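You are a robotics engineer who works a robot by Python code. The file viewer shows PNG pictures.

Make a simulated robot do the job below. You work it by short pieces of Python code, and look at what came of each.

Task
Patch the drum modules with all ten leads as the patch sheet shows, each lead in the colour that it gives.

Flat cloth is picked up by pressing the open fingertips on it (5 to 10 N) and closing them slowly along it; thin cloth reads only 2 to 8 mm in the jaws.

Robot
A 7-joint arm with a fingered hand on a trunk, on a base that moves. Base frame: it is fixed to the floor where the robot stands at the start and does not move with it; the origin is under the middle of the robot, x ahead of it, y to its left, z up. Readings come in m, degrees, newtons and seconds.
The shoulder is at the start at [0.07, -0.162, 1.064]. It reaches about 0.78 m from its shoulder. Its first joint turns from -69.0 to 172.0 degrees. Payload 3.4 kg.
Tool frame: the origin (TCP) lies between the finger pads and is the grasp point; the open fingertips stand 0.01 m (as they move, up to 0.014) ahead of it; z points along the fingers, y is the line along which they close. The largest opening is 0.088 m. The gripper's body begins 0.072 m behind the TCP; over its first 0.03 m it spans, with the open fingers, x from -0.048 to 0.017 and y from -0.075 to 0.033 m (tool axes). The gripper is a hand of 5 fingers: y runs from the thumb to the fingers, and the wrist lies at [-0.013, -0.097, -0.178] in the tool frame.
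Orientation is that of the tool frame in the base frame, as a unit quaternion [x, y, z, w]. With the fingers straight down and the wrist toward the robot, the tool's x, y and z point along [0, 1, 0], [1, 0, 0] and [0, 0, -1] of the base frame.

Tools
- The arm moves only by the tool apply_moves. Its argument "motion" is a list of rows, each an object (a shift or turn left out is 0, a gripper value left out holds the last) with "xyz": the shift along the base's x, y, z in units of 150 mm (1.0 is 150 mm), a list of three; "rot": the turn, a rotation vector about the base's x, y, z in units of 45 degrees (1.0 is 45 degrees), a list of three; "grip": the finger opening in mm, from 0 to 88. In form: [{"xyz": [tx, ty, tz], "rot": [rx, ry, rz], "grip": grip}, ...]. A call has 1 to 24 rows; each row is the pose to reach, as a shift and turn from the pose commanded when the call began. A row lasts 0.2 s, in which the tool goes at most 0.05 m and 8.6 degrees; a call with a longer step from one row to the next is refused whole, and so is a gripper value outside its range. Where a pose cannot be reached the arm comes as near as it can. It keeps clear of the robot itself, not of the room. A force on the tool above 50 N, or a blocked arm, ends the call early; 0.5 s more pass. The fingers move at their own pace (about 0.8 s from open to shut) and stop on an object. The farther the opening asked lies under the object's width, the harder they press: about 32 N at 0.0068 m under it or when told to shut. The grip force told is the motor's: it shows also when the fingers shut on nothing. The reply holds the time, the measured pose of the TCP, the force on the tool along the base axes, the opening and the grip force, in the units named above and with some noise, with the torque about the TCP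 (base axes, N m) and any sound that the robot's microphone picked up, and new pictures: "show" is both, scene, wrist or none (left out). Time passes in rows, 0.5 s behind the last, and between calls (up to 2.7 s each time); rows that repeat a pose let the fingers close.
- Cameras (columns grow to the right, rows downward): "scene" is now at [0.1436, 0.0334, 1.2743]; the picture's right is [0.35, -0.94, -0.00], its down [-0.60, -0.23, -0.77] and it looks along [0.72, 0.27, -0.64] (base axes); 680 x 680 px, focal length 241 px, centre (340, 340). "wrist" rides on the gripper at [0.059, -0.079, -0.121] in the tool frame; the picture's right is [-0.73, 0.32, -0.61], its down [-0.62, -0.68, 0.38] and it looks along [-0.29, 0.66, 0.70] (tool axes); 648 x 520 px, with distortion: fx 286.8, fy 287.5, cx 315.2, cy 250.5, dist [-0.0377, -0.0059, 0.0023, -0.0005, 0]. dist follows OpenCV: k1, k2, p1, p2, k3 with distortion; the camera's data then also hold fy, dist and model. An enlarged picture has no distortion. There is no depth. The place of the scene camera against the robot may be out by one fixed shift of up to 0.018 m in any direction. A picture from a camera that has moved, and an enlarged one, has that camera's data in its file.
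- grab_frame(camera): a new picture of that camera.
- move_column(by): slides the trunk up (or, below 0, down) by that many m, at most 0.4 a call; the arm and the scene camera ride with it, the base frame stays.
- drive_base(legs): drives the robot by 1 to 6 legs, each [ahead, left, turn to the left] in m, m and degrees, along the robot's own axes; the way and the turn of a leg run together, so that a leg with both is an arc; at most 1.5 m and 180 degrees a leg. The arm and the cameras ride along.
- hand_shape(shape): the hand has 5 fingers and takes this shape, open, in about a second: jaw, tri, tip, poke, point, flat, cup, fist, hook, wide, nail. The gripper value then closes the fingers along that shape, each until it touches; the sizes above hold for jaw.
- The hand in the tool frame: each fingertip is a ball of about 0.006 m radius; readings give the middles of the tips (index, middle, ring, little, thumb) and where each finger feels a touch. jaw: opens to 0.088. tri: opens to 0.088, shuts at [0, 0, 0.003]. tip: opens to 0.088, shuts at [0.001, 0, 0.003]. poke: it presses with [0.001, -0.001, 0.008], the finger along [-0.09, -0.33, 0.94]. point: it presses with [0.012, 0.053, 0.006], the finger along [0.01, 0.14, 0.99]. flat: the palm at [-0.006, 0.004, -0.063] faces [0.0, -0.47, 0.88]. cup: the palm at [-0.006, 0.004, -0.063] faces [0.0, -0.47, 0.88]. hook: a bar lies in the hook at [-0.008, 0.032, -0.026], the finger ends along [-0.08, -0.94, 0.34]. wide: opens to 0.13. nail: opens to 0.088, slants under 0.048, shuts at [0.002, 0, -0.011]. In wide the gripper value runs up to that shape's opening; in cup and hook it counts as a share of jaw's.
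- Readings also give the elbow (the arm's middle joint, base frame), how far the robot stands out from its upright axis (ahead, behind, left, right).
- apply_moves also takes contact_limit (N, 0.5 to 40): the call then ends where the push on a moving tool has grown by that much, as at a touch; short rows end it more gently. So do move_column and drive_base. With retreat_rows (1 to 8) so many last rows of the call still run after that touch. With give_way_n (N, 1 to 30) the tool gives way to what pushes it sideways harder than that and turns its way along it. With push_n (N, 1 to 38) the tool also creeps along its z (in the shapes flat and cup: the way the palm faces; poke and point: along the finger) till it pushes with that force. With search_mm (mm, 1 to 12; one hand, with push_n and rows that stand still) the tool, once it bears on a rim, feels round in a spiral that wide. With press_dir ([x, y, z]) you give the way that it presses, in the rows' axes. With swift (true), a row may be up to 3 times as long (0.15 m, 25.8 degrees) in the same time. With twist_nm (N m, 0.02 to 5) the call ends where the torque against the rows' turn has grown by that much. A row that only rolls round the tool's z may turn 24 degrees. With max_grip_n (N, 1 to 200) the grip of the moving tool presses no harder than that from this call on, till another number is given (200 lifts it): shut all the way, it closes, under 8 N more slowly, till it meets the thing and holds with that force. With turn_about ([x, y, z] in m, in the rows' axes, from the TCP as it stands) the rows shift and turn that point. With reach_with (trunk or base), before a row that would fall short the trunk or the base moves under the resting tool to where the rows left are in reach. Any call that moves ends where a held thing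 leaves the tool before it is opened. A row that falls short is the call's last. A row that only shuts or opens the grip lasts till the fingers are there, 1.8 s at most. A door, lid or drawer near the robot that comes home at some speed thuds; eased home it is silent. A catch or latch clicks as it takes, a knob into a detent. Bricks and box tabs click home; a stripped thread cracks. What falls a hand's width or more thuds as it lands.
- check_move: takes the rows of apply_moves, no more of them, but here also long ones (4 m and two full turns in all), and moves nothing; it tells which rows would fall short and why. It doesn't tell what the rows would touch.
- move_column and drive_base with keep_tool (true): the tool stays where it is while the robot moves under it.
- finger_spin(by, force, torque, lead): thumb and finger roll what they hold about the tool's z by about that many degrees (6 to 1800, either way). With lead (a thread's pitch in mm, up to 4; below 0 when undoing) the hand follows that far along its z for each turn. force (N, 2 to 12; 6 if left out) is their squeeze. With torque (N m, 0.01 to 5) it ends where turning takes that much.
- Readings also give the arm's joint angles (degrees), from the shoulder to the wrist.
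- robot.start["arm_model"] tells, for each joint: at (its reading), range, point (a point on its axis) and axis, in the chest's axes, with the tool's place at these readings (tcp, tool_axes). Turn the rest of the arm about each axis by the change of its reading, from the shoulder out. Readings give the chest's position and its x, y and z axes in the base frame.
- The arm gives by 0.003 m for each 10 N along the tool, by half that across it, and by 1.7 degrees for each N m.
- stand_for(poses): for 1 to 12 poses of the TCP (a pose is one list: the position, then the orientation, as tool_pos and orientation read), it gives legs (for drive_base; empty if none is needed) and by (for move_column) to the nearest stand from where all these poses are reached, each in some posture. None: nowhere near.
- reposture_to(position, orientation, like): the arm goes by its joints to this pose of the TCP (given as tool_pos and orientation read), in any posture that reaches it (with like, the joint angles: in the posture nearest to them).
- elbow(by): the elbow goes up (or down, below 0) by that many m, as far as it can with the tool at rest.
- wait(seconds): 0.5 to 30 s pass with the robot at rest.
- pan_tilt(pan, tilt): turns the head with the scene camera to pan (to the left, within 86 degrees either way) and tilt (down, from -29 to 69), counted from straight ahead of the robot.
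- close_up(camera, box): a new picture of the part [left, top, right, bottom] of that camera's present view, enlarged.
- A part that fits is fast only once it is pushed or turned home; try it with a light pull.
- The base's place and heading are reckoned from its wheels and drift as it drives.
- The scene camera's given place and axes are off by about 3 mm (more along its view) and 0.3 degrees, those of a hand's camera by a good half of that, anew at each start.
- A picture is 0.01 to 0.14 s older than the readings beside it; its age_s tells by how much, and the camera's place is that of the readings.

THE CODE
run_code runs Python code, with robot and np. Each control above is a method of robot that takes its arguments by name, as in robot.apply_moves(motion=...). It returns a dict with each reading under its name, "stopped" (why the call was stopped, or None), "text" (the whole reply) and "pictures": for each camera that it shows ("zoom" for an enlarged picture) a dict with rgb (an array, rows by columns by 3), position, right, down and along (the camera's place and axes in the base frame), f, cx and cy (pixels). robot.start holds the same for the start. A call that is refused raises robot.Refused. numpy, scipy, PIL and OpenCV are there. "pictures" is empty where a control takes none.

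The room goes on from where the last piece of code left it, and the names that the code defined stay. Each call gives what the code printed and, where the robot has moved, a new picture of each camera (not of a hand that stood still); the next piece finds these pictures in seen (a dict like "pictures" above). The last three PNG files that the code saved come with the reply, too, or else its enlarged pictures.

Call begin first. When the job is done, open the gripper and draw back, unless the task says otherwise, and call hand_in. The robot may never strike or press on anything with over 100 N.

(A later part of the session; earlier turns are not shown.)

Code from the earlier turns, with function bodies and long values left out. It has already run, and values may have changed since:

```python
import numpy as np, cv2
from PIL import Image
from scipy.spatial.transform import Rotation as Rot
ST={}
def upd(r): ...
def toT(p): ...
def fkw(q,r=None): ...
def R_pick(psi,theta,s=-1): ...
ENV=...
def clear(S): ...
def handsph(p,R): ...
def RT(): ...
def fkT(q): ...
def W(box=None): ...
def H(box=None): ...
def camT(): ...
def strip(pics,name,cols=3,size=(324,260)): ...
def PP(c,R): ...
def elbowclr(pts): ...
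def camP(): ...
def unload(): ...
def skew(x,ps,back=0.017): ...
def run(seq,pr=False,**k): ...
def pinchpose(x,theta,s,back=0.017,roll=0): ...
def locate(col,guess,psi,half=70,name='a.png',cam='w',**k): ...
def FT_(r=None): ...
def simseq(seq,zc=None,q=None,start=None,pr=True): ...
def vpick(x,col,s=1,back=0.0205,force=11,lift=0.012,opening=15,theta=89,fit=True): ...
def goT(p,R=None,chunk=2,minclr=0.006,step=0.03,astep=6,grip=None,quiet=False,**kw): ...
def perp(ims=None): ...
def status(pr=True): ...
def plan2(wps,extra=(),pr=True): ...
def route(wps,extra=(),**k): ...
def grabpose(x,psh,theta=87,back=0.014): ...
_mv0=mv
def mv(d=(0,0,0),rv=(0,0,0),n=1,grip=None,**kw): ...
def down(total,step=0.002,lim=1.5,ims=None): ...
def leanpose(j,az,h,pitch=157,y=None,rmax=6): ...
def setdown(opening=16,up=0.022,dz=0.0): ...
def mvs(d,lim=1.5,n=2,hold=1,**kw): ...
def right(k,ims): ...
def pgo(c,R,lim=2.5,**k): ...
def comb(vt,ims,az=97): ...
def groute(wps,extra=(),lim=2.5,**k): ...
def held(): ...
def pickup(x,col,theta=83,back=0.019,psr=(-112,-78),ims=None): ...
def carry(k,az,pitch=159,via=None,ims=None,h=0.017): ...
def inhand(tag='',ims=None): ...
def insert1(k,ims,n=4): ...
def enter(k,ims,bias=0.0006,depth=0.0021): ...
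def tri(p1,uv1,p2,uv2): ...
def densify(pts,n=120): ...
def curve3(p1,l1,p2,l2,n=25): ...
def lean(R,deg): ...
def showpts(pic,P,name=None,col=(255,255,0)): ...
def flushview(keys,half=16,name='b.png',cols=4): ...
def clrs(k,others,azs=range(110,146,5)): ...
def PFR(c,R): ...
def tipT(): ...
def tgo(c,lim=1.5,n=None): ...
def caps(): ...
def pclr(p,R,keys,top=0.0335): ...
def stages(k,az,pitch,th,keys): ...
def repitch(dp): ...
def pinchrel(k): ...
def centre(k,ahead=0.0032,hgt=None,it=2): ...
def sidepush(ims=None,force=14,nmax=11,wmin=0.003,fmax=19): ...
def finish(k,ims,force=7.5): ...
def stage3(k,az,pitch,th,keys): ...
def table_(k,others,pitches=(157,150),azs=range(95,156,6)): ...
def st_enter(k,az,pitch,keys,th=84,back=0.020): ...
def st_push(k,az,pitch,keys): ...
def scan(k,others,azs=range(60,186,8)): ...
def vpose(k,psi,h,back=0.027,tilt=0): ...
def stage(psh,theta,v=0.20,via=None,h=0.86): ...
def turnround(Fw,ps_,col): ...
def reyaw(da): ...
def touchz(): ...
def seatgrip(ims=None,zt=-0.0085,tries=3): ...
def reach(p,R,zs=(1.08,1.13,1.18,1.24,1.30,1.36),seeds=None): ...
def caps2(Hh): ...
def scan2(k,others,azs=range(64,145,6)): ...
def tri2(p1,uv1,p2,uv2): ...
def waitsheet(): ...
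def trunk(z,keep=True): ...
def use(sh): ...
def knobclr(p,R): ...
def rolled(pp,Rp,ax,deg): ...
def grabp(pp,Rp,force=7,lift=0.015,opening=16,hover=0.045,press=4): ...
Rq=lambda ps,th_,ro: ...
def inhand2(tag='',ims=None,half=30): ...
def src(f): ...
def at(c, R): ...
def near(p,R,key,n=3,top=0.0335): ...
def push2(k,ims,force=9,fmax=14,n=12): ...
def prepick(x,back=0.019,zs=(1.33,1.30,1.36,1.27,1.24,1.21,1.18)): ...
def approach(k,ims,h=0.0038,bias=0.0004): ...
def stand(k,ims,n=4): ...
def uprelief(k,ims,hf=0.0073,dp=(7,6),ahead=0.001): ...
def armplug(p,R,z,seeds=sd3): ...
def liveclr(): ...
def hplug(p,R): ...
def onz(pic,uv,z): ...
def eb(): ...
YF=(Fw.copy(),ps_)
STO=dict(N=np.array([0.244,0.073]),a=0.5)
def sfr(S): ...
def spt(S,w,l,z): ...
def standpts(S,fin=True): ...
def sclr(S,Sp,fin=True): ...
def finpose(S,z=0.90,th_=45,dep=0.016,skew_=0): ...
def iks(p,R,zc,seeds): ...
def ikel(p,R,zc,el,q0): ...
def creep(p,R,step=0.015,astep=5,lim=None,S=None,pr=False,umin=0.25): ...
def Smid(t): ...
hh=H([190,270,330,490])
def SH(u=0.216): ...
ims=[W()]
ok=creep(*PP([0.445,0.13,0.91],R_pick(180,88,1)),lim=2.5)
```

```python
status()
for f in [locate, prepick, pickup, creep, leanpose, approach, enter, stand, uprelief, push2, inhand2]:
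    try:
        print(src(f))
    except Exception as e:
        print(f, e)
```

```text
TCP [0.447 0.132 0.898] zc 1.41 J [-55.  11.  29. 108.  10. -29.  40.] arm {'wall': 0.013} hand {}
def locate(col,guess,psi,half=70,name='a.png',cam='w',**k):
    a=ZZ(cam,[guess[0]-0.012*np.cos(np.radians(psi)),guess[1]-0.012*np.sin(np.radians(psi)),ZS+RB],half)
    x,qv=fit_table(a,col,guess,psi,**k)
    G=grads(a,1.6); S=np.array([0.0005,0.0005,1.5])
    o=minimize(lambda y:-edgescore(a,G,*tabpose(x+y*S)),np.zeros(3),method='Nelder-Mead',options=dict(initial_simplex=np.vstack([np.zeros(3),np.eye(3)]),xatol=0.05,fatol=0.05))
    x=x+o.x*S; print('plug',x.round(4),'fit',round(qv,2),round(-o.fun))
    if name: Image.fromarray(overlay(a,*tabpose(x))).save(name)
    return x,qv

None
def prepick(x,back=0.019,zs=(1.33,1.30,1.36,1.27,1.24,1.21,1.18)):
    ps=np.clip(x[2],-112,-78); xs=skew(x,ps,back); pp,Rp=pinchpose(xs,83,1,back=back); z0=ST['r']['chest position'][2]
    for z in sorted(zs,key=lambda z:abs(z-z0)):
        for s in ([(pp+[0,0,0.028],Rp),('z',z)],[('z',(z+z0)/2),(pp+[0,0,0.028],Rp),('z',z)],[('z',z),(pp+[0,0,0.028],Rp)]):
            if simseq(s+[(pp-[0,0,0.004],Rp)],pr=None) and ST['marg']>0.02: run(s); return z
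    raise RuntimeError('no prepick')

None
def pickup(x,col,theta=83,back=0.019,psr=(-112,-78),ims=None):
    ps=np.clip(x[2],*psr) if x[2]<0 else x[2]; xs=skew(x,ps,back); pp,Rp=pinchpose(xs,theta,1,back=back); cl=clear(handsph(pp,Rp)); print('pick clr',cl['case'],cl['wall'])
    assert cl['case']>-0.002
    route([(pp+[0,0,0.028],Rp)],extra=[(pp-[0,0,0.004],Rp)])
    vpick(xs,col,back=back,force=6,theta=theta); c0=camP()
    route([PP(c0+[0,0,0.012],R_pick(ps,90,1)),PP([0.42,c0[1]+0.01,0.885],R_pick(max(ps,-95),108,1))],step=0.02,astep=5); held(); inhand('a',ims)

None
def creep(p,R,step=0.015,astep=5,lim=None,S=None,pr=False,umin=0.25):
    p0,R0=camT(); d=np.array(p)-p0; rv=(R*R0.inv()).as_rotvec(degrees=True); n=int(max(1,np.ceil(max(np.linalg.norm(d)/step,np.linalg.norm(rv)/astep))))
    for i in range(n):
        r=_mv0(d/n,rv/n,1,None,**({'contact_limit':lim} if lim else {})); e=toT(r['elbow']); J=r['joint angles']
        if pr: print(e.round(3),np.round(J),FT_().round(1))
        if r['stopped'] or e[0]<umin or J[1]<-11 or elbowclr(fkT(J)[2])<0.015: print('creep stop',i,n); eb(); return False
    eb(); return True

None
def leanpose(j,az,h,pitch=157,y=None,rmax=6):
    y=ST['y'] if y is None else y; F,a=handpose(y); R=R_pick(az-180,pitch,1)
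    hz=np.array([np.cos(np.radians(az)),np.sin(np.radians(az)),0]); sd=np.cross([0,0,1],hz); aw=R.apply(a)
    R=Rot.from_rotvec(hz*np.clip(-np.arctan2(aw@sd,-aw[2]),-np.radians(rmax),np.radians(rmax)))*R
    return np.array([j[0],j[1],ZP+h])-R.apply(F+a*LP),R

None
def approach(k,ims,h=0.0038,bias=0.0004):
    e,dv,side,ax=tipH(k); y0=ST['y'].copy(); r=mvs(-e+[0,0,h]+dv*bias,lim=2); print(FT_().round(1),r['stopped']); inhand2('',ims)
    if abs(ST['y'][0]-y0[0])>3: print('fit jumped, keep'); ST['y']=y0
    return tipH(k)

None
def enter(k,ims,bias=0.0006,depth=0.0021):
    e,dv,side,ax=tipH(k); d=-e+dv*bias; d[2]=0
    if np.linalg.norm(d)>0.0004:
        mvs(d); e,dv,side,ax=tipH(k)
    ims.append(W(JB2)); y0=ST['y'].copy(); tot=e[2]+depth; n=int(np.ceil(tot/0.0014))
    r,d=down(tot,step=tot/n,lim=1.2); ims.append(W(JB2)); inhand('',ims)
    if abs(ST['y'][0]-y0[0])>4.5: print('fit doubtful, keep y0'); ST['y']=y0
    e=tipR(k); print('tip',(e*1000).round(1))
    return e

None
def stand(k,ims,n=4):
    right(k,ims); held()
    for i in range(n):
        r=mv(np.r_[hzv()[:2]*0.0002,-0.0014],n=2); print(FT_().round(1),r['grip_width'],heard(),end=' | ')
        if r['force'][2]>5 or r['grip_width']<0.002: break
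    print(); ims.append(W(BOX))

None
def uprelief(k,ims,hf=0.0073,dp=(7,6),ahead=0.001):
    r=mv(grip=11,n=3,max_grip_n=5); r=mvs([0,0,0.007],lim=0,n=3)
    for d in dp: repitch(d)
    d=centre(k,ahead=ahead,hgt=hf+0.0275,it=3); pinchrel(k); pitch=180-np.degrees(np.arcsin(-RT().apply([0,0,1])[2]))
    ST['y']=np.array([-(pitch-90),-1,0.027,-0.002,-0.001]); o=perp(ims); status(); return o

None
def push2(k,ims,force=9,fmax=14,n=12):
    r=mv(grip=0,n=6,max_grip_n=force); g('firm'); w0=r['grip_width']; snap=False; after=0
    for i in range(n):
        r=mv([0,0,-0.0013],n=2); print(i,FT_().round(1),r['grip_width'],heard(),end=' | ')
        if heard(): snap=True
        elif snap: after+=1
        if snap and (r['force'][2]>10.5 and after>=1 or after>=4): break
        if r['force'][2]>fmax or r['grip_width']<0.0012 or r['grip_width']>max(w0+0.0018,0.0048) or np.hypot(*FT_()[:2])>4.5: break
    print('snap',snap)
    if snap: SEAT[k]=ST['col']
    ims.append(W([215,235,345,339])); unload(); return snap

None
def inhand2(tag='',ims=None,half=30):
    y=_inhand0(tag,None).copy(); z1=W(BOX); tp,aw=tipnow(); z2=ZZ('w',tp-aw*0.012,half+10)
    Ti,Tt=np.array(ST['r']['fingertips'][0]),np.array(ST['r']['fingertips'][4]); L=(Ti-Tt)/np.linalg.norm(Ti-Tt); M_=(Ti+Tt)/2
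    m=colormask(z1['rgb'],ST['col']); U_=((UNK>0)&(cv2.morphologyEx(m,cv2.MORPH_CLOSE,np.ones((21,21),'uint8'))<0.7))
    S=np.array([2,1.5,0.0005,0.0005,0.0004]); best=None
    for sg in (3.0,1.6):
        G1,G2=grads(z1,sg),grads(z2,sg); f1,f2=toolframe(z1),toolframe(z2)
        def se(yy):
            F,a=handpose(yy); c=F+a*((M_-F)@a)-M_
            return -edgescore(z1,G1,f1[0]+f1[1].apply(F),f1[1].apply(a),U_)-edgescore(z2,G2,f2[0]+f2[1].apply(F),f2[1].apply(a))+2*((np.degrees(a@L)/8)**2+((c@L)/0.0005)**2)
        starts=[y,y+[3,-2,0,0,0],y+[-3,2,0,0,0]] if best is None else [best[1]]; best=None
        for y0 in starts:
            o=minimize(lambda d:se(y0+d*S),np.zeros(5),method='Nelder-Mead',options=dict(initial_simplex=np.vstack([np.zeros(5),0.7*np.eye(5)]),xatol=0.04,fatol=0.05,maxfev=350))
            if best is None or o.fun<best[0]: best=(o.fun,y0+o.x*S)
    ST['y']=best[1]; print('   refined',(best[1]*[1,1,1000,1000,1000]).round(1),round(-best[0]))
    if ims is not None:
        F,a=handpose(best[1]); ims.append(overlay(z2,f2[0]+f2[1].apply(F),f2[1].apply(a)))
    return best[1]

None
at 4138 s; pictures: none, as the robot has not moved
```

```python
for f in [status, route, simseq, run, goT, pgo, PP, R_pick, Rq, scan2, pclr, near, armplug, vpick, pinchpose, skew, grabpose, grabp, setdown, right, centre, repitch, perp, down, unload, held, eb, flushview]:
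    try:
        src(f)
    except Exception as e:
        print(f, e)
r=robot.grab_frame(camera='scene'); Image.fromarray(r['pictures']['scene']['rgb']).save('a.png')
r=robot.grab_frame(camera='wrist'); Image.fromarray(r['pictures']['wrist']['rgb']).save('b.png')
```

```text
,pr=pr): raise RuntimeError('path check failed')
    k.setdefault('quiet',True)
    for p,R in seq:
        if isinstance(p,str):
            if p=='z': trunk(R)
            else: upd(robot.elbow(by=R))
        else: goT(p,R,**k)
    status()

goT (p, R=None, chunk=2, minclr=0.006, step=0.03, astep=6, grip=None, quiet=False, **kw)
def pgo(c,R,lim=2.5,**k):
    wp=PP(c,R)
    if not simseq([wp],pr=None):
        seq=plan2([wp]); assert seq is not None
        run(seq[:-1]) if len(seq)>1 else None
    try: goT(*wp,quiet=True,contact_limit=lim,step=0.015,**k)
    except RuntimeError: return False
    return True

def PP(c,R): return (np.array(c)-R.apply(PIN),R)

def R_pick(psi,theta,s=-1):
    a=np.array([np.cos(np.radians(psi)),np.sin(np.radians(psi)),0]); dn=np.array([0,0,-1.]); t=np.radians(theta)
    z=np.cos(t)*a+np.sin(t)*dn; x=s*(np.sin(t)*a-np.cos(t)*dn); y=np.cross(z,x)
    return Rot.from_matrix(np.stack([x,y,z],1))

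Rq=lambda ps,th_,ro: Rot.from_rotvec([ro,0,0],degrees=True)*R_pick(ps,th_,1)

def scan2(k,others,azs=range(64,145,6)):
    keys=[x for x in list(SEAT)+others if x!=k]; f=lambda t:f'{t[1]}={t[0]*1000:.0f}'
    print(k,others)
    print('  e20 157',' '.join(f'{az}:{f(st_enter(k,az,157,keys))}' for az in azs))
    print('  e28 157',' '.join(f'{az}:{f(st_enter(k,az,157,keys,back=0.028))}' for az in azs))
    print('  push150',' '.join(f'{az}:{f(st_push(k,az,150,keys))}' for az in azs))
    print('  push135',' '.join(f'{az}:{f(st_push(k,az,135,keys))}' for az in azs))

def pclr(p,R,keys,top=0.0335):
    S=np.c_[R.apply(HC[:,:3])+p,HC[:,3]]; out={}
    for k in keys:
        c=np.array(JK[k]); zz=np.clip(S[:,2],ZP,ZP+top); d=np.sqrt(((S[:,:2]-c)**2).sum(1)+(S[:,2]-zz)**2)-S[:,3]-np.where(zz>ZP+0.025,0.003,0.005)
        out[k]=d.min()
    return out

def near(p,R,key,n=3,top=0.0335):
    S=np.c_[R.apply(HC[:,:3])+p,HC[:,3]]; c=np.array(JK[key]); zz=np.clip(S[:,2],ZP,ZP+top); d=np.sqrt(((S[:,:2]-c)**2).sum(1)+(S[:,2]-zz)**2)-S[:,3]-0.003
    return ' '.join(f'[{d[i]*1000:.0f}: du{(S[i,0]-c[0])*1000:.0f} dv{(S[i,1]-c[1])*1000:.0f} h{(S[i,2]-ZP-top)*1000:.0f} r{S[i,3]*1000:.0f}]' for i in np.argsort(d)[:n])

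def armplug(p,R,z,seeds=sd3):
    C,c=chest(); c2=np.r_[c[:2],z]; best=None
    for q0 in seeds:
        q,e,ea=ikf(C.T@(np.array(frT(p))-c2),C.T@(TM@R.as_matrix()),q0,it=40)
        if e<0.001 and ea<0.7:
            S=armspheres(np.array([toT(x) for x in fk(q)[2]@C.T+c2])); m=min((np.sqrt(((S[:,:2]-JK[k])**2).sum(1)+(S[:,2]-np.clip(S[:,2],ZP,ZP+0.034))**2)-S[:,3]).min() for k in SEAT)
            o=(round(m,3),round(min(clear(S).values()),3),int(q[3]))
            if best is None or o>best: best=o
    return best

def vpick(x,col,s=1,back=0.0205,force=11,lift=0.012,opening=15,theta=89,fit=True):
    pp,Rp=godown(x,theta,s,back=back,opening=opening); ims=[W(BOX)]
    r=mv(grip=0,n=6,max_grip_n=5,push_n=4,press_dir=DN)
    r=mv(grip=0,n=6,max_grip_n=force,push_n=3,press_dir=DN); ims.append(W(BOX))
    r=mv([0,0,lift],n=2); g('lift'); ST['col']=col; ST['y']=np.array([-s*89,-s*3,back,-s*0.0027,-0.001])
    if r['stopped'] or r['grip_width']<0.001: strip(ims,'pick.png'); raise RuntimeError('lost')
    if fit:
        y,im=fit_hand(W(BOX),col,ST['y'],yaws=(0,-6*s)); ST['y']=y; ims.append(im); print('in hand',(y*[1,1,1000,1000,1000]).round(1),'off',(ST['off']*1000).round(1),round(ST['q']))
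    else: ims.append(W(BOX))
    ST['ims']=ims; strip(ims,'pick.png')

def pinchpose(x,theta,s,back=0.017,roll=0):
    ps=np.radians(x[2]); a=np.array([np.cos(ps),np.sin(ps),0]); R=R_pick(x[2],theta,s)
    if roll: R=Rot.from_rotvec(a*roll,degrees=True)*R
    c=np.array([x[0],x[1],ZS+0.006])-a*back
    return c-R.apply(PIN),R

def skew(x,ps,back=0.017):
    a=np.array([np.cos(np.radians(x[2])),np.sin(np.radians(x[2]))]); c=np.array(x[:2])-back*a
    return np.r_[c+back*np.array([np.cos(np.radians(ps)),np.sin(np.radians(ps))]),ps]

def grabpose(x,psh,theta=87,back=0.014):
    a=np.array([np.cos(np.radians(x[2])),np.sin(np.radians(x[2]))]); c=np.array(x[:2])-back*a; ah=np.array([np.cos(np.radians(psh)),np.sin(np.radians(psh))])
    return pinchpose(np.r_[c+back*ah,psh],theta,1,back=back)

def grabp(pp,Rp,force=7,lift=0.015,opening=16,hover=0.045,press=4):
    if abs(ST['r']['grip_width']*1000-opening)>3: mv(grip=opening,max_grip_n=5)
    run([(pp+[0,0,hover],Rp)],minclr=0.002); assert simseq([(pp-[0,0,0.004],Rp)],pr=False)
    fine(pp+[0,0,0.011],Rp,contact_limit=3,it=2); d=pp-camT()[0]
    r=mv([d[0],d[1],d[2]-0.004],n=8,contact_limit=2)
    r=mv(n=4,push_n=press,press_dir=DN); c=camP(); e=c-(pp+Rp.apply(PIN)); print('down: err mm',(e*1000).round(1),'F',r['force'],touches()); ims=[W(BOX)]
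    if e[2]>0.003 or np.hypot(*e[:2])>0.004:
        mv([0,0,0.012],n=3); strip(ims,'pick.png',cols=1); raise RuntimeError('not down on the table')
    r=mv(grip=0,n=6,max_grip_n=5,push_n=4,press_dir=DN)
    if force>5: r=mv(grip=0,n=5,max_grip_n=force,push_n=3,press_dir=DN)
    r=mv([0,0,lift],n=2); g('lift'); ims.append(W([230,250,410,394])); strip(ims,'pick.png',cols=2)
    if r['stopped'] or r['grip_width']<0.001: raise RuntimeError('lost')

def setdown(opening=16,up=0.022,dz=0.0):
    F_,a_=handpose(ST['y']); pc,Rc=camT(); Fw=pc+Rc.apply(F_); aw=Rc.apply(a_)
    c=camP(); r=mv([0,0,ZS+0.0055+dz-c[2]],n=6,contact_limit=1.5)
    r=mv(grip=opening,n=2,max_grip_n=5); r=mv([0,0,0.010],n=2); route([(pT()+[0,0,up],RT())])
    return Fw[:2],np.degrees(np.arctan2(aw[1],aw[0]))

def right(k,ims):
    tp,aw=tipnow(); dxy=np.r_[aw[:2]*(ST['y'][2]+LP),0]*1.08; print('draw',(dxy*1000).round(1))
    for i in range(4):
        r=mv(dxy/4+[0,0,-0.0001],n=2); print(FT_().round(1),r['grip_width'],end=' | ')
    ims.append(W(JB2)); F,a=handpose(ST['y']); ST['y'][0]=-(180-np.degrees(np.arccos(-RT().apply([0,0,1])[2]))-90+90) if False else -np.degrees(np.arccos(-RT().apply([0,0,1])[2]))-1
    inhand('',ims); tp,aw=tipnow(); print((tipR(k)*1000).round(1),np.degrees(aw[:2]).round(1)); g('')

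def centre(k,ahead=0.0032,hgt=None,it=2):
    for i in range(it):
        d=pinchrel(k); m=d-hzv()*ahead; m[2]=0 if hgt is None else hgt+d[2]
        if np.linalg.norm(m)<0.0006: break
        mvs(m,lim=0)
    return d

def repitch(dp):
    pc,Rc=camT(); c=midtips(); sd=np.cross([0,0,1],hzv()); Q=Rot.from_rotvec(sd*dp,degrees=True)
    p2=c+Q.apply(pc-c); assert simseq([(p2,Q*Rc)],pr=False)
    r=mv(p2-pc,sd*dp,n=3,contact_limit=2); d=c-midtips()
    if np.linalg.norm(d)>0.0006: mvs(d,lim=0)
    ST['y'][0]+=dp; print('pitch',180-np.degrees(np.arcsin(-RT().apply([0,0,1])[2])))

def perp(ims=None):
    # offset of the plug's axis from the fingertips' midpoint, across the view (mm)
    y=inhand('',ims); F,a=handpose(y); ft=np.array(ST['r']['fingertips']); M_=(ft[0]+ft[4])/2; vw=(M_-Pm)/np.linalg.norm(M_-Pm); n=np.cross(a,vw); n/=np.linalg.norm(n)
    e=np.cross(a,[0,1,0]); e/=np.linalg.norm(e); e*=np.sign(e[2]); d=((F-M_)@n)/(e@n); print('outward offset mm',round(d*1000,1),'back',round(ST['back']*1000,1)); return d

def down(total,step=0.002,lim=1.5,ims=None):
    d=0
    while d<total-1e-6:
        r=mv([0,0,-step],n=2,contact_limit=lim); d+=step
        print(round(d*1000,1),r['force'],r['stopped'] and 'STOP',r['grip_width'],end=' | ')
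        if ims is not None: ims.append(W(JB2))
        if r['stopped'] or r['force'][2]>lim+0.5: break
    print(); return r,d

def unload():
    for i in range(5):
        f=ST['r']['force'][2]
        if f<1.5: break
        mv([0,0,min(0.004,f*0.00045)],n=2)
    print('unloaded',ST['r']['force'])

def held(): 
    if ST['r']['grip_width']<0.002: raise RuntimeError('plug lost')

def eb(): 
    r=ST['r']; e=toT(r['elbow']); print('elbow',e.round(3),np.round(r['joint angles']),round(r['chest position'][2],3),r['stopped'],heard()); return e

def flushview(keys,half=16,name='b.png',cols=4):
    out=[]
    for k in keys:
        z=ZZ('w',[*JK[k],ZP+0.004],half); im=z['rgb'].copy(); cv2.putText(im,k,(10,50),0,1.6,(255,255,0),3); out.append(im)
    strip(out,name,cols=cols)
at 4138 s; pictures: a.png, b.png
```

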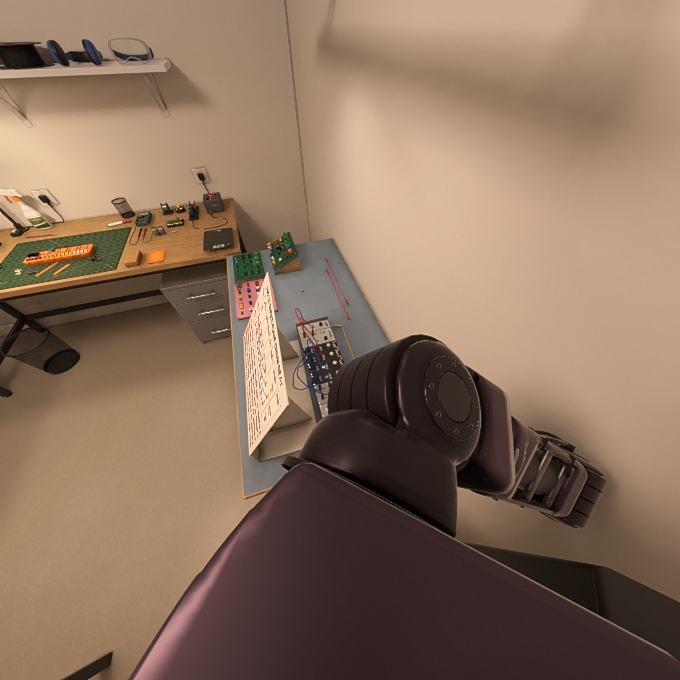

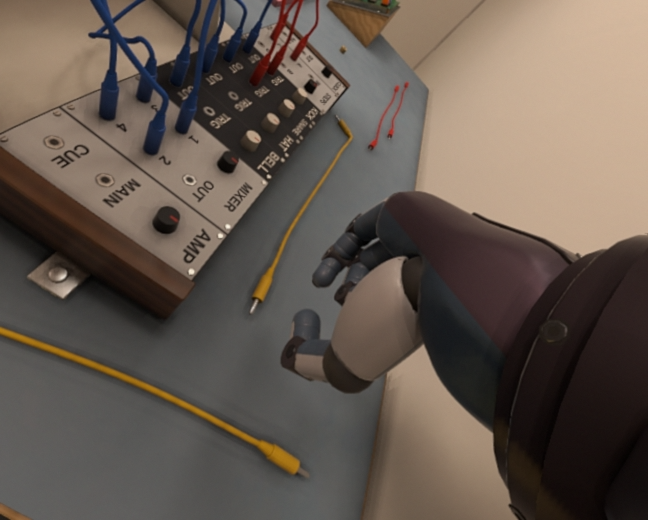

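```python
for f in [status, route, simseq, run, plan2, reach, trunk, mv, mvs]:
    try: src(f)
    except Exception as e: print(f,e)
print(YF)
x,q=locate('y',(0.4465,0.165),-88)
print(camP(), np.round(ST['r']['joint angles']))
```

```text
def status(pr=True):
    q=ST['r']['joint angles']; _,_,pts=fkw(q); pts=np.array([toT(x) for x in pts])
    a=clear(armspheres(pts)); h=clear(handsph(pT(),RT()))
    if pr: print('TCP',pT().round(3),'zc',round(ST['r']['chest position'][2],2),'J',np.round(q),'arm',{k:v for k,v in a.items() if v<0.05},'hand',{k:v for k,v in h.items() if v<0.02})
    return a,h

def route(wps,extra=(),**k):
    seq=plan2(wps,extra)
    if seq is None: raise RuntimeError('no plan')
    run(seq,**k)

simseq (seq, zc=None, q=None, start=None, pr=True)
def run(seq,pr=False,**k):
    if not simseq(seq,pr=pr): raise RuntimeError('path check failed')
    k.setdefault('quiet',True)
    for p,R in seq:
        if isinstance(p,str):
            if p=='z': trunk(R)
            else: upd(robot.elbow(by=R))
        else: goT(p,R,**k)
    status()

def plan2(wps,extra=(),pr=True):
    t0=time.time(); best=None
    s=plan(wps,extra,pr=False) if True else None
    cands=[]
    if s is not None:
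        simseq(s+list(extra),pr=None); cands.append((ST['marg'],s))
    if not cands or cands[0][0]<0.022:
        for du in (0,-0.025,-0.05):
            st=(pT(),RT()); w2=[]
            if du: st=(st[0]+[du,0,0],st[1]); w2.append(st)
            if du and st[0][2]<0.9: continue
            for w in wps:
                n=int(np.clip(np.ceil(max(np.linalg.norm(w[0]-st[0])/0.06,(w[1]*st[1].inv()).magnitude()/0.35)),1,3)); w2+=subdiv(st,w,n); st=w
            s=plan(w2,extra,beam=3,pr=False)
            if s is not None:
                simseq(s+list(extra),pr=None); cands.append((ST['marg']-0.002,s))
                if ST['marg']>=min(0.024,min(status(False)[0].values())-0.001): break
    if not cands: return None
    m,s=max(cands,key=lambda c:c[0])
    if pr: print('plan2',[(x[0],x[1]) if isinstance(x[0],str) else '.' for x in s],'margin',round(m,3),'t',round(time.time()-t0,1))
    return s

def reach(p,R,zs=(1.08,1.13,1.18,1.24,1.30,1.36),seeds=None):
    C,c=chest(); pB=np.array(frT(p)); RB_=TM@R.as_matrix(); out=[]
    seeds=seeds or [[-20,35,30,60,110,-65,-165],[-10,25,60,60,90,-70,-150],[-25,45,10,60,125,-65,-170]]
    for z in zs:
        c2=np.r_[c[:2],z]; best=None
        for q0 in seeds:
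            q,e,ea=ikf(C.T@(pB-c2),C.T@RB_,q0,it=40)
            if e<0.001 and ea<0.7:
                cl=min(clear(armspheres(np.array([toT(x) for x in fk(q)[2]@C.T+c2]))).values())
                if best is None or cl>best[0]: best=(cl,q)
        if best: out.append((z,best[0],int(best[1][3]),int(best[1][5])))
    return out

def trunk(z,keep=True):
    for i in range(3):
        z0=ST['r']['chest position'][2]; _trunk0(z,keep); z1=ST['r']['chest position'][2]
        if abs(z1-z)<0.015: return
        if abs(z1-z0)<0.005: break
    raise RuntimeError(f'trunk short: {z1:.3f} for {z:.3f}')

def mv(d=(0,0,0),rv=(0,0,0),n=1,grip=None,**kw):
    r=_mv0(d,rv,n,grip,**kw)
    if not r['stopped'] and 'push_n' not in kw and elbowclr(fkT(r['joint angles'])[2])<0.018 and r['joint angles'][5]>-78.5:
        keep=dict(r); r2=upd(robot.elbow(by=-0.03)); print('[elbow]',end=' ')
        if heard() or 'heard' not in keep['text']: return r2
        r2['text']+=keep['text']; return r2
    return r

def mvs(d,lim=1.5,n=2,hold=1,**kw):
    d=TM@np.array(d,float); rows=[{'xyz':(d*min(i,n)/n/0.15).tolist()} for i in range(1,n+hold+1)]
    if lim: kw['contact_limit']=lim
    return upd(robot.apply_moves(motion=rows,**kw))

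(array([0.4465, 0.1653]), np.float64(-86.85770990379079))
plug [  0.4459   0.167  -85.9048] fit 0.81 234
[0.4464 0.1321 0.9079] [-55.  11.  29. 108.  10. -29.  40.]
at 4138 s; pictures: a.png
```

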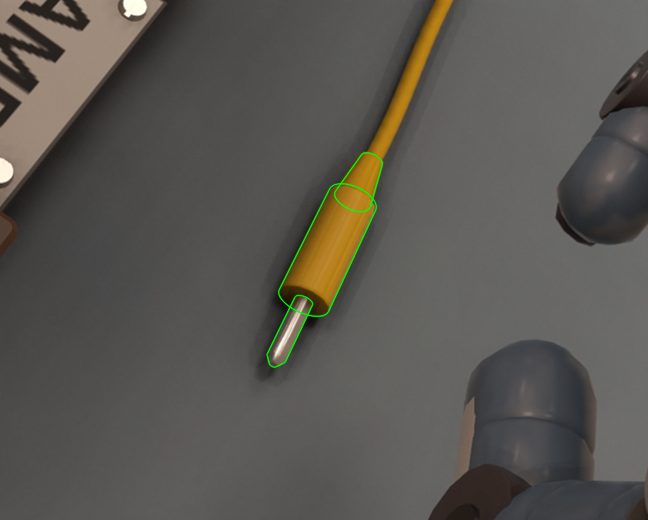

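```python
X=x.copy(); Rc=RT()
print(simseq([PP([0.45,0.24,0.915],Rc)]))
for seq in ([PP([0.45,0.24,0.915],Rc),PP([0.45,0.24,0.915],R_pick(-140,86,1)),PP([0.45,0.24,0.915],R_pick(-100,84,1))],):
    print(simseq(seq))
```

```text
[0.452 0.241 0.904] [-26.   6.  54.  96.  30. -49.  -7.] err 0.0000 arm {'wall': 0.012} hand {}
True
[0.452 0.241 0.904] [-26.   6.  54.  96.  30. -49.  -7.] err 0.0000 arm {'wall': 0.012} hand {}
[0.451 0.241 0.904] [-12.  11.  74.  81.  50. -78. -70.] err 0.0000 arm {'wall': 0.045} hand {}
[0.45  0.241 0.904] [-22.  34.  47.  60.  78. -81. -96.] err 0.0000 arm {'wall': 0.031} hand {'wall': 0.019}
True
at 4138 s; pictures: none, as the robot has not moved
```

```python
ok=creep(*PP([0.445,0.24,0.915],Rc),step=0.02,lim=4,pr=True); status()
if ok:
    ok=creep(*PP([0.447,0.24,0.915],R_pick(-140,86,1)),astep=6,lim=4); status()
```

```text
[ 0.534 -0.158  1.214] [-54.  14.  29. 107.  11. -30.  40.] [ 0.3 -0.9  0. ]
creep stop 0 6
elbow [ 0.534 -0.158  1.214] [-54.  14.  29. 107.  11. -30.  40.] 1.409 None []
TCP [0.446 0.149 0.899] zc 1.41 J [-54.  14.  29. 107.  11. -30.  40.] arm {'wall': 0.01} hand {}
at 4139 s; pictures: scene, wrist
```

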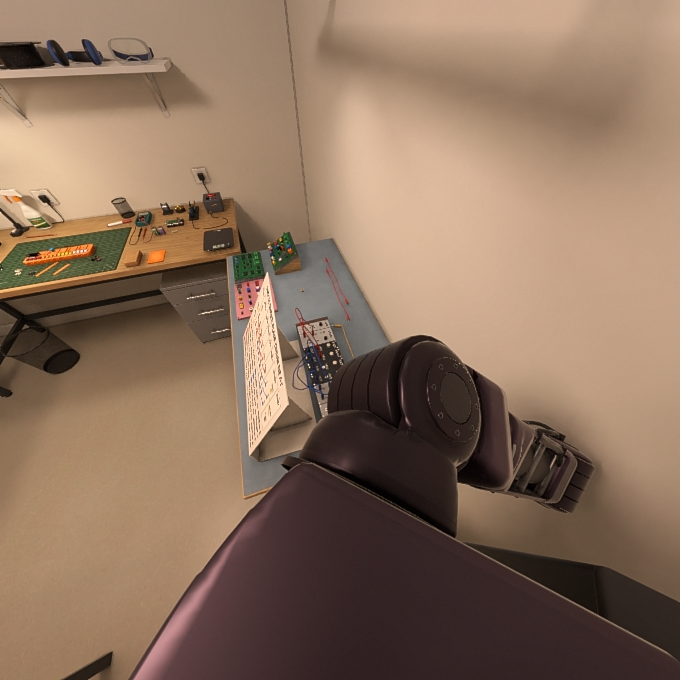

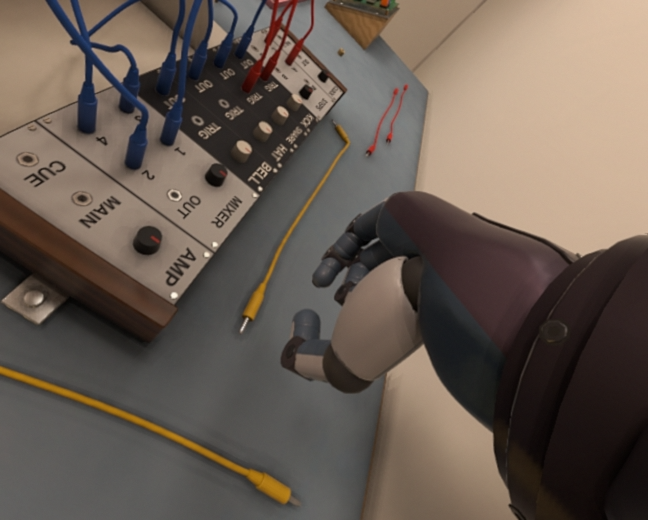

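```python
q=ST['r']['joint angles']; pts=np.array([toT(x) for x in fkw(q)[2]]); print(pts.round(3))
Sd,E_,Wr=pts[1],toT(ST['r']['elbow']),pts[5]
ax=(Wr-Sd)/np.linalg.norm(Wr-Sd); c0=Sd+ax*((E_-Sd)@ax)
for a in range(-90,91,15):
    e=c0+Rot.from_rotvec(ax*a,degrees=True).apply(E_-c0); print(a,e.round(3))
print(simseq([('e',-0.02)]), simseq([('e',-0.03)]))
```

```text
[[ 0.267 -0.122  1.409]
 [ 0.312 -0.072  1.409]
 [ 0.381 -0.105  1.356]
 [ 0.537 -0.159  1.214]
 [ 0.527 -0.094  1.156]
 [ 0.467  0.053  1.077]
 [ 0.465  0.087  1.033]]
-90 [0.539 0.114 1.32 ]
-75 [0.569 0.069 1.316]
-60 [0.587 0.019 1.306]
-45 [ 0.592 -0.032  1.289]
-30 [ 0.585 -0.08   1.267]
-15 [ 0.565 -0.123  1.242]
0 [ 0.534 -0.158  1.214]
15 [ 0.494 -0.181  1.187]
30 [ 0.448 -0.193  1.161]
45 [ 0.399 -0.191  1.139]
60 [ 0.35  -0.176  1.122]
75 [ 0.305 -0.148  1.112]
90 [ 0.267 -0.111  1.108]
e -0.02 [-49.   7.  36. 107.  21. -33.  22.] err 0.0000 {}
e -0.03 [-46.   3.  40. 107.  25. -35.  13.] err 0.0000 {}
True True
at 4139 s; pictures: none, as the robot has not moved
```

```python
upd(robot.elbow(by=-0.02)); eb(); status()
ok=creep(*PP([0.445,0.24,0.915],Rc),step=0.02,lim=4,pr=True); status()
```

```text
elbow [ 0.507 -0.178  1.192] [-50.   8.  35. 107.  19. -32.  24.] 1.409 None []
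TCP [0.446 0.149 0.901] zc 1.41 J [-50.   8.  35. 107.  19. -32.  24.] arm {'wall': 0.036} hand {}
[ 0.513 -0.165  1.191] [-48.  10.  35. 106.  20. -34.  25.] [ 0.2 -0.7 -0.6]
[ 0.51  -0.147  1.187] [-47.  12.  35. 104.  21. -35.  25.] [ 0.6  0.1 -0.2]
[ 0.514 -0.133  1.183] [-45.  15.  36. 103.  22. -37.  25.] [-1.  -0.4 -0.4]
[ 0.518 -0.113  1.178] [-43.  18.  36. 100.  23. -37.  25.] [ 0.1 -0.5 -1.2]
[ 0.516 -0.097  1.178] [-41.  20.  35.  98.  24. -38.  25.] [-0.4 -0.5 -0.9]
elbow [ 0.516 -0.097  1.178] [-41.  20.  35.  98.  24. -38.  25.] 1.407 None []
TCP [0.447 0.238 0.904] zc 1.41 J [-41.  20.  35.  98.  24. -38.  25.] arm {'wall': 0.029} hand {}
at 4146 s; pictures: scene, wrist
```

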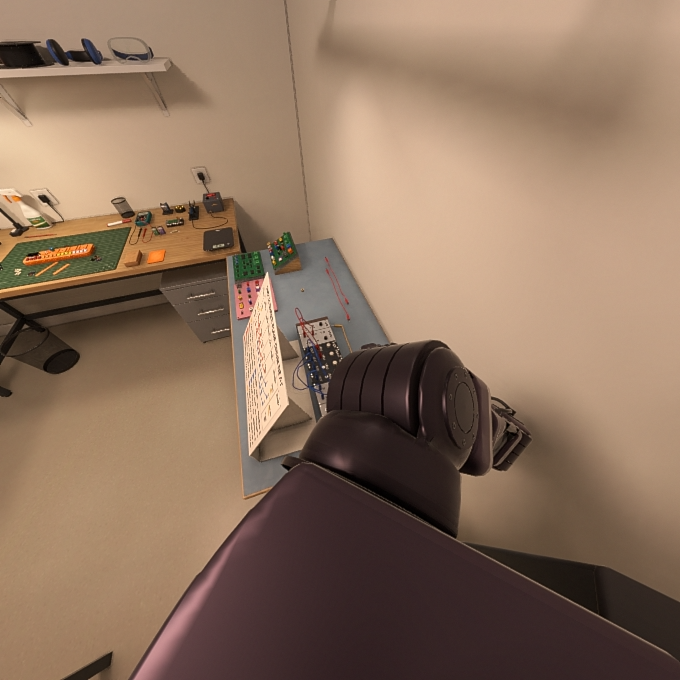

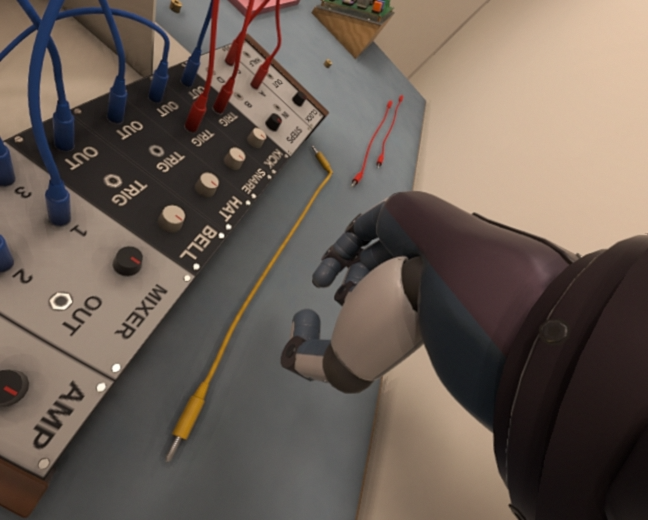

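```python
ok=creep(*PP([0.443,0.24,0.915],R_pick(-140,86,1)),astep=6,lim=4); status()
if ok:
    print(simseq([PP([0.443,0.24,0.915],R_pick(-110,84,1))]))
    print(simseq([('z',1.34),PP([0.443,0.24,0.915],R_pick(-110,84,1)),PP([0.443,0.21,0.88],R_pick(-88,83,1))]))
```

```text
creep stop 0 7
elbow [ 0.534 -0.086  1.194] [-44.  24.  33.  96.  31. -33.  21.] 1.407 None []
TCP [0.446 0.238 0.904] zc 1.41 J [-44.  24.  33.  96.  31. -33.  21.] arm {'wall': 0.011} hand {}
at 4147 s; pictures: scene, wrist
```

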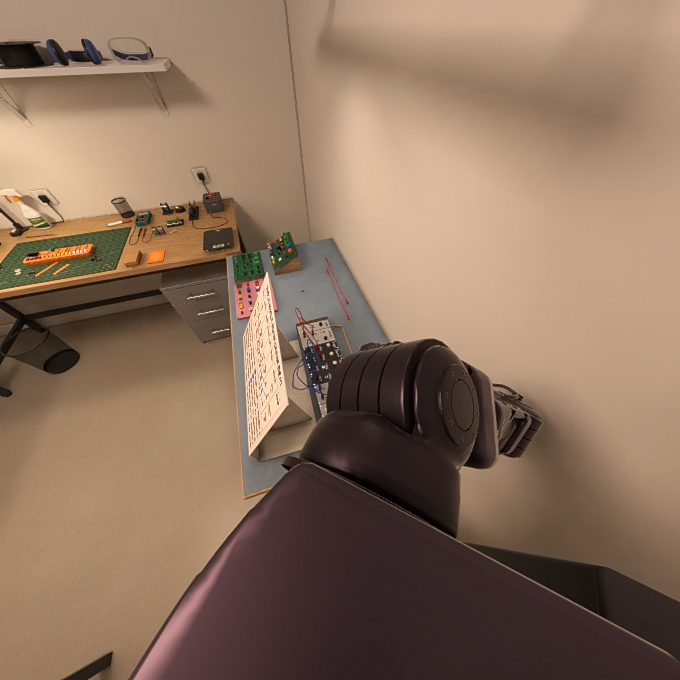

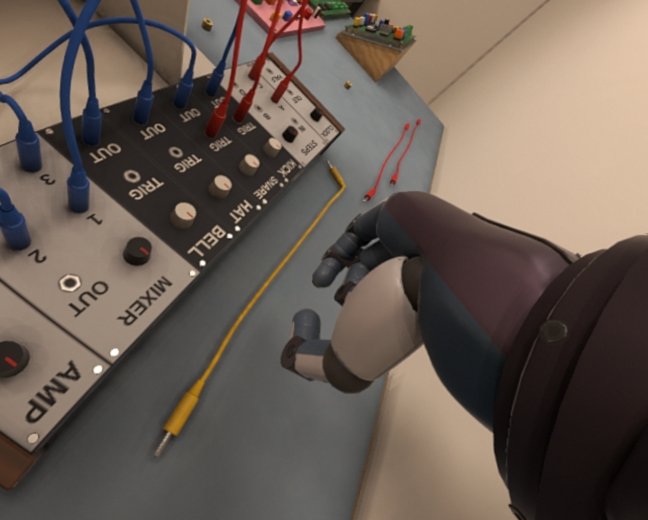

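```python
def creep2(p,R,step=0.015,astep=5,lim=None,pr=False,thr=0.032):
    for it in range(60):
        J=ST['r']['joint angles']
        if elbowclr(fkT(J)[2])<thr and J[5]>-77:
            upd(robot.elbow(by=-0.02)); print('[e]',end=' '); J=ST['r']['joint angles']
        p0,R0=camT(); d=np.array(p)-p0; rv=(R*R0.inv()).as_rotvec(degrees=True)
        if np.linalg.norm(d)<0.003 and np.linalg.norm(rv)<1.5: eb(); return True
        n=int(max(1,np.ceil(max(np.linalg.norm(d)/step,np.linalg.norm(rv)/astep))))
        r=_mv0(d/n,rv/n,1,None,**({'contact_limit':lim} if lim else {})); e=toT(r['elbow']); J=r['joint angles']
        if pr: print(e.round(3),np.round(J),FT_().round(1))
        if r['stopped'] or e[0]<0.25 or J[1]<-11 or elbowclr(fkT(J)[2])<0.008: print('creep stop',it,n); eb(); return False
        if n==1: eb(); return True
    return False
ok=creep2(*PP([0.443,0.24,0.915],R_pick(-140,86,1)),astep=5,lim=4,pr=True); status()
```

```text
[e] [ 0.526 -0.09   1.187] [-43.  23.  36.  95.  40. -33.   6.] [-0.5 -0.8 -0.2]
[e] [ 0.516 -0.091  1.181] [-40.  21.  40.  93.  49. -37.  -9.] [0.1 0.1 0.2]
[e] [ 0.497 -0.097  1.165] [-36.  18.  45.  91.  55. -43. -25.] [-0.3 -0.1 -0.1]
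[ 0.507 -0.085  1.17 ] [-38.  20.  44.  89.  62. -42. -32.] [ 0.1 -0.   0.3]
[ 0.514 -0.08   1.178] [-38.  22.  43.  87.  68. -43. -38.] [-0.3 -0.4  0.1]
[e] [ 0.502 -0.075  1.167] [-35.  21.  47.  85.  69. -50. -48.] [ 0.4 -0.7  0.4]
[ 0.509 -0.066  1.169] [-35.  23.  46.  83.  74. -52. -54.] [-0.3 -0.1 -0.5]
elbow [ 0.509 -0.066  1.169] [-35.  23.  46.  83.  74. -52. -54.] 1.409 None []
TCP [0.445 0.24  0.904] zc 1.41 J [-35.  23.  46.  83.  74. -52. -54.] arm {'wall': 0.038} hand {}
at 4155 s; pictures: scene, wrist
```

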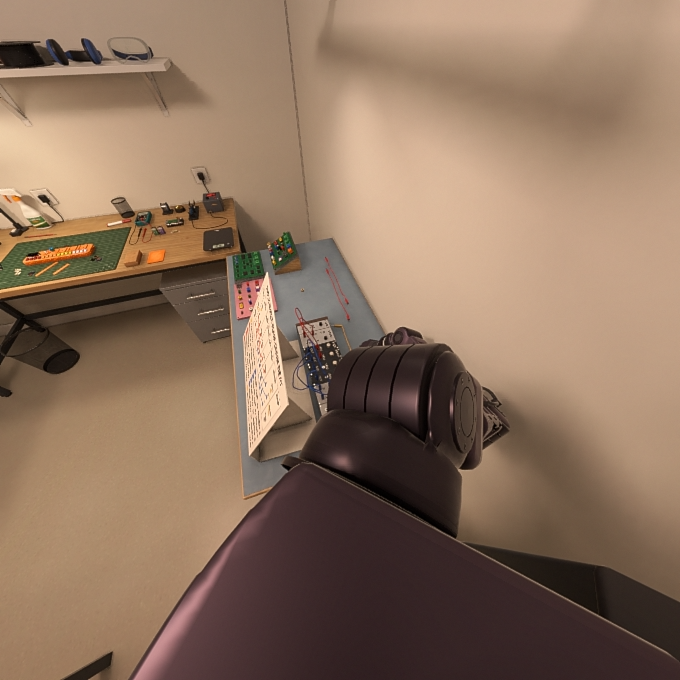

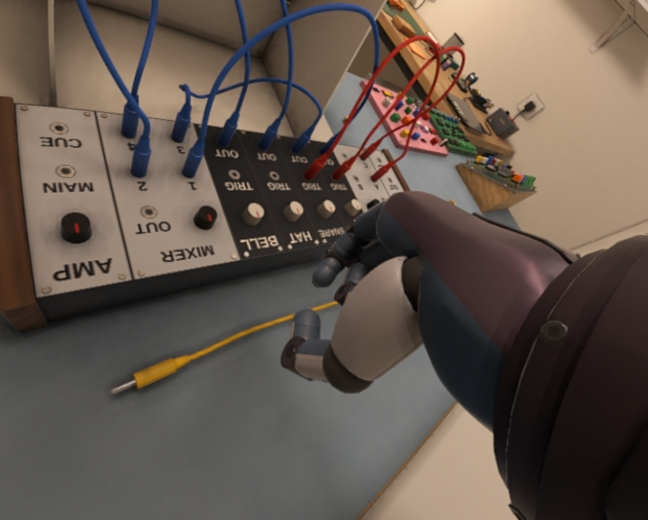

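```python
ok=creep2(*PP([0.443,0.21,0.90],R_pick(-112,85,1)),astep=5,lim=4); status()
xs=skew(X,-90,0.019); pp,Rp=pinchpose(xs,83,1,back=0.019)
for z in (1.36,1.33,1.30):
    print(z,simseq([('z',z),(pp+[0,0,0.028],Rp),(pp-[0,0,0.004],Rp)]),ST['marg'])
```

```text
[e] elbow [ 0.507 -0.04   1.17 ] [-31.  27.  46.  72.  82. -69. -85.] 1.408 None []
TCP [0.444 0.21  0.89 ] zc 1.41 J [-31.  27.  46.  72.  82. -69. -85.] arm {'wall': 0.031} hand {}
z 1.36 [-37.  27.  49.  83.  83. -72. -77.] err 0.0000 {'wall': 0.021}
[0.444 0.187 0.823] [ -26.   30.   42.   61.   79.  -81. -105.] err 0.0000 arm {'wall': 0.022} hand {'wall': 0.024, 'table': 0.027, 'case': 0.005}
[0.444 0.187 0.791] [ -20.   31.   39.   49.   78.  -78. -112.] err 0.0000 arm {'wall': 0.041} hand {'wall': 0.029, 'table': -0.005, 'case': 0.0}
1.36 False 0.022
z 1.33 [-40.  28.  52.  90.  84. -74. -72.] err 0.0000 {'wall': 0.011}
[0.444 0.187 0.823] [-31.  32.  42.  70.  83. -81. -98.] err 0.0000 arm {'wall': 0.012} hand {'wall': 0.024, 'table': 0.027, 'case': 0.005}
[0.444 0.187 0.791] [ -27.   32.   39.   61.   82.  -79. -105.] err 0.0000 arm {'wall': 0.032} hand {'wall': 0.029, 'table': -0.005, 'case': 0.0}
1.33 False 0.012
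z 1.3 [-43.  28.  55.  95.  85. -76. -67.] err 0.0000 {'wall': 0.001}
[0.444 0.187 0.823] [-37.  33.  43.  78.  87. -81. -93.] err 0.0000 arm {'wall': 0.002} hand {'wall': 0.024, 'table': 0.027, 'case': 0.005}
[0.444 0.187 0.791] [-32.  33.  40.  70.  86. -79. -99.] err 0.0000 arm {'wall': 0.018} hand {'wall': 0.029, 'table': -0.005, 'case': 0.0}
1.3 False 0.002
at 4160 s; pictures: scene, wrist
```

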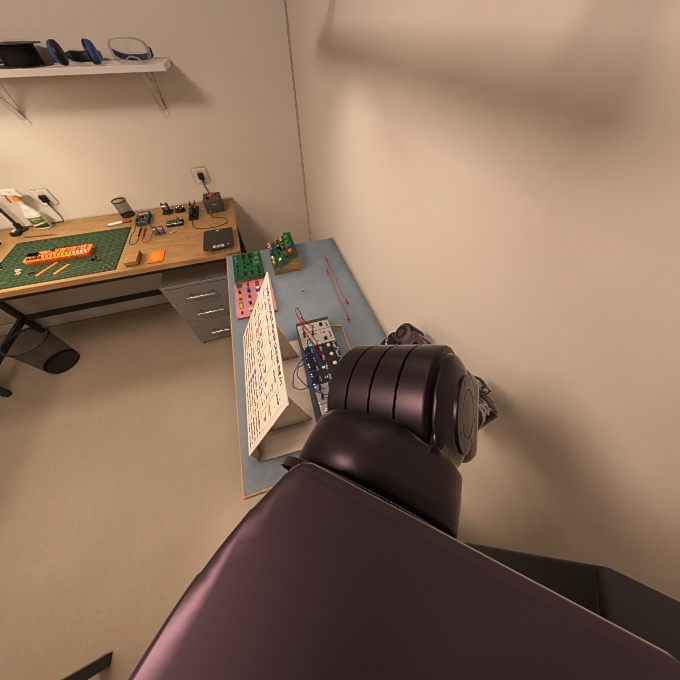

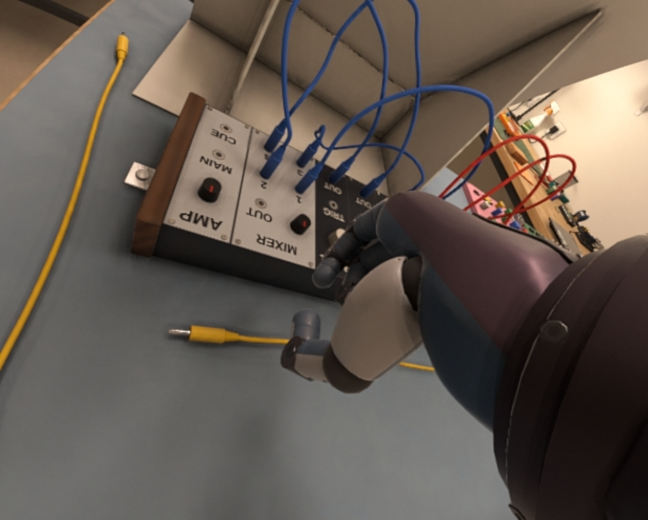

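```python
X,q=locate('y',X[:2],X[2])
for ps in (-88,-93,-98,-103):
    xs=skew(X,ps,0.019); pp,Rp=pinchpose(xs,83,1,back=0.019)
    print(ps,{k:v for k,v in clear(handsph(pp,Rp)).items() if v<0.02},end=' ')
    for z in (1.41,1.385,1.36):
        ok=simseq([(pp+[0,0,0.028],Rp),('z',z),(pp+[0,0,0.003],Rp)],pr=None); print(z,ok,ST['marg'],end=' | ')
    print()
xs=skew(X,-95,0.019); pp,Rp=pinchpose(xs,83,1,back=0.019)
simseq([(pp+[0,0,0.028],Rp),('z',1.385),(pp-[0,0,0.004],Rp)])
```

```text
plug [  0.4449   0.1687 -85.4545] fit 0.91 244
-88 {'table': -0.001, 'case': -0.001} 1.41 False 0.031 | 1.385 True 0.031 | 1.36 True 0.031 | 
-93 {'table': -0.001, 'case': -0.001} 1.41 False 0.032 | 1.385 True 0.032 | 1.36 True 0.032 | 
-98 {'table': -0.001, 'case': -0.0} 1.41 True 0.032 | 1.385 True 0.032 | 1.36 True 0.032 | 
-103 {'table': -0.001, 'case': 0.0} 1.41 True 0.032 | 1.385 True 0.032 | 1.36 True 0.032 | 
[0.443 0.188 0.823] [ -15.   29.   47.   43.   71.  -78. -114.] err 0.0000 arm {'wall': 0.032} hand {'wall': 0.024, 'table': 0.027, 'case': 0.005}
z 1.385 [ -19.   27.   48.   54.   72.  -81. -108.] err 0.0000 {'wall': 0.04}
[0.443 0.188 0.791] [ -11.   29.   51.   38.   66.  -79. -118.] err 0.0000 arm {'wall': 0.04} hand {'wall': 0.027, 'table': -0.005, 'case': -0.001}
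at 4160 s; pictures: a.png
```

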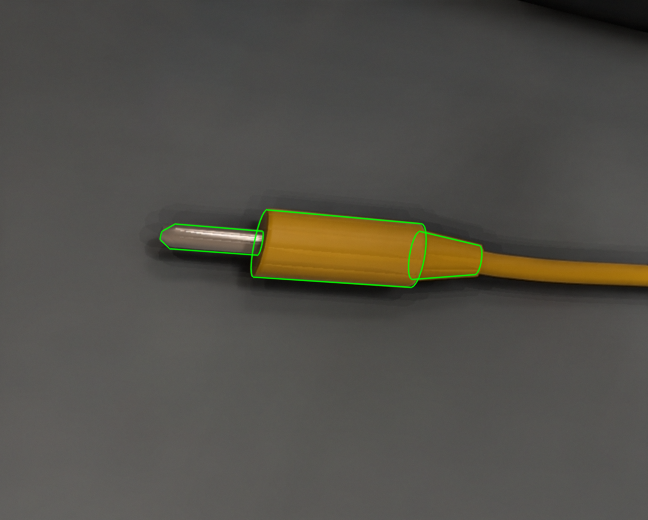

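```python
xs=skew(X,-94,0.019); pp,Rp=pinchpose(xs,83,1,back=0.019)
ok=creep2(pp+[0.002,0,0.04],Rp,astep=5,lim=4); status()
if ok:
    print(simseq([('z',1.37),(pp+[0,0,0.028],Rp),(pp-[0,0,0.002],Rp)]))
```

```text
[e] elbow [0.479 0.013 1.168] [ -22.   32.   36.   48.   84.  -74. -111.] 1.409 None []
TCP [0.447 0.187 0.834] zc 1.41 J [ -22.   32.   36.   48.   84.  -74. -111.] arm {'wall': 0.035} hand {'case': 0.016}
z 1.37 [ -29.   32.   39.   62.   85.  -76. -102.] err 0.0000 {'wall': 0.031}
[0.443 0.188 0.823] [ -25.   30.   42.   59.   80.  -78. -104.] err 0.0000 arm {'wall': 0.035} hand {'wall': 0.027, 'table': 0.027, 'case': 0.005}
[0.443 0.188 0.793] [ -17.   29.   45.   46.   74.  -79. -112.] err 0.0000 arm {'wall': 0.04} hand {'wall': 0.028, 'table': -0.003, 'case': -0.001}
True
at 4167 s; pictures: scene, wrist
```

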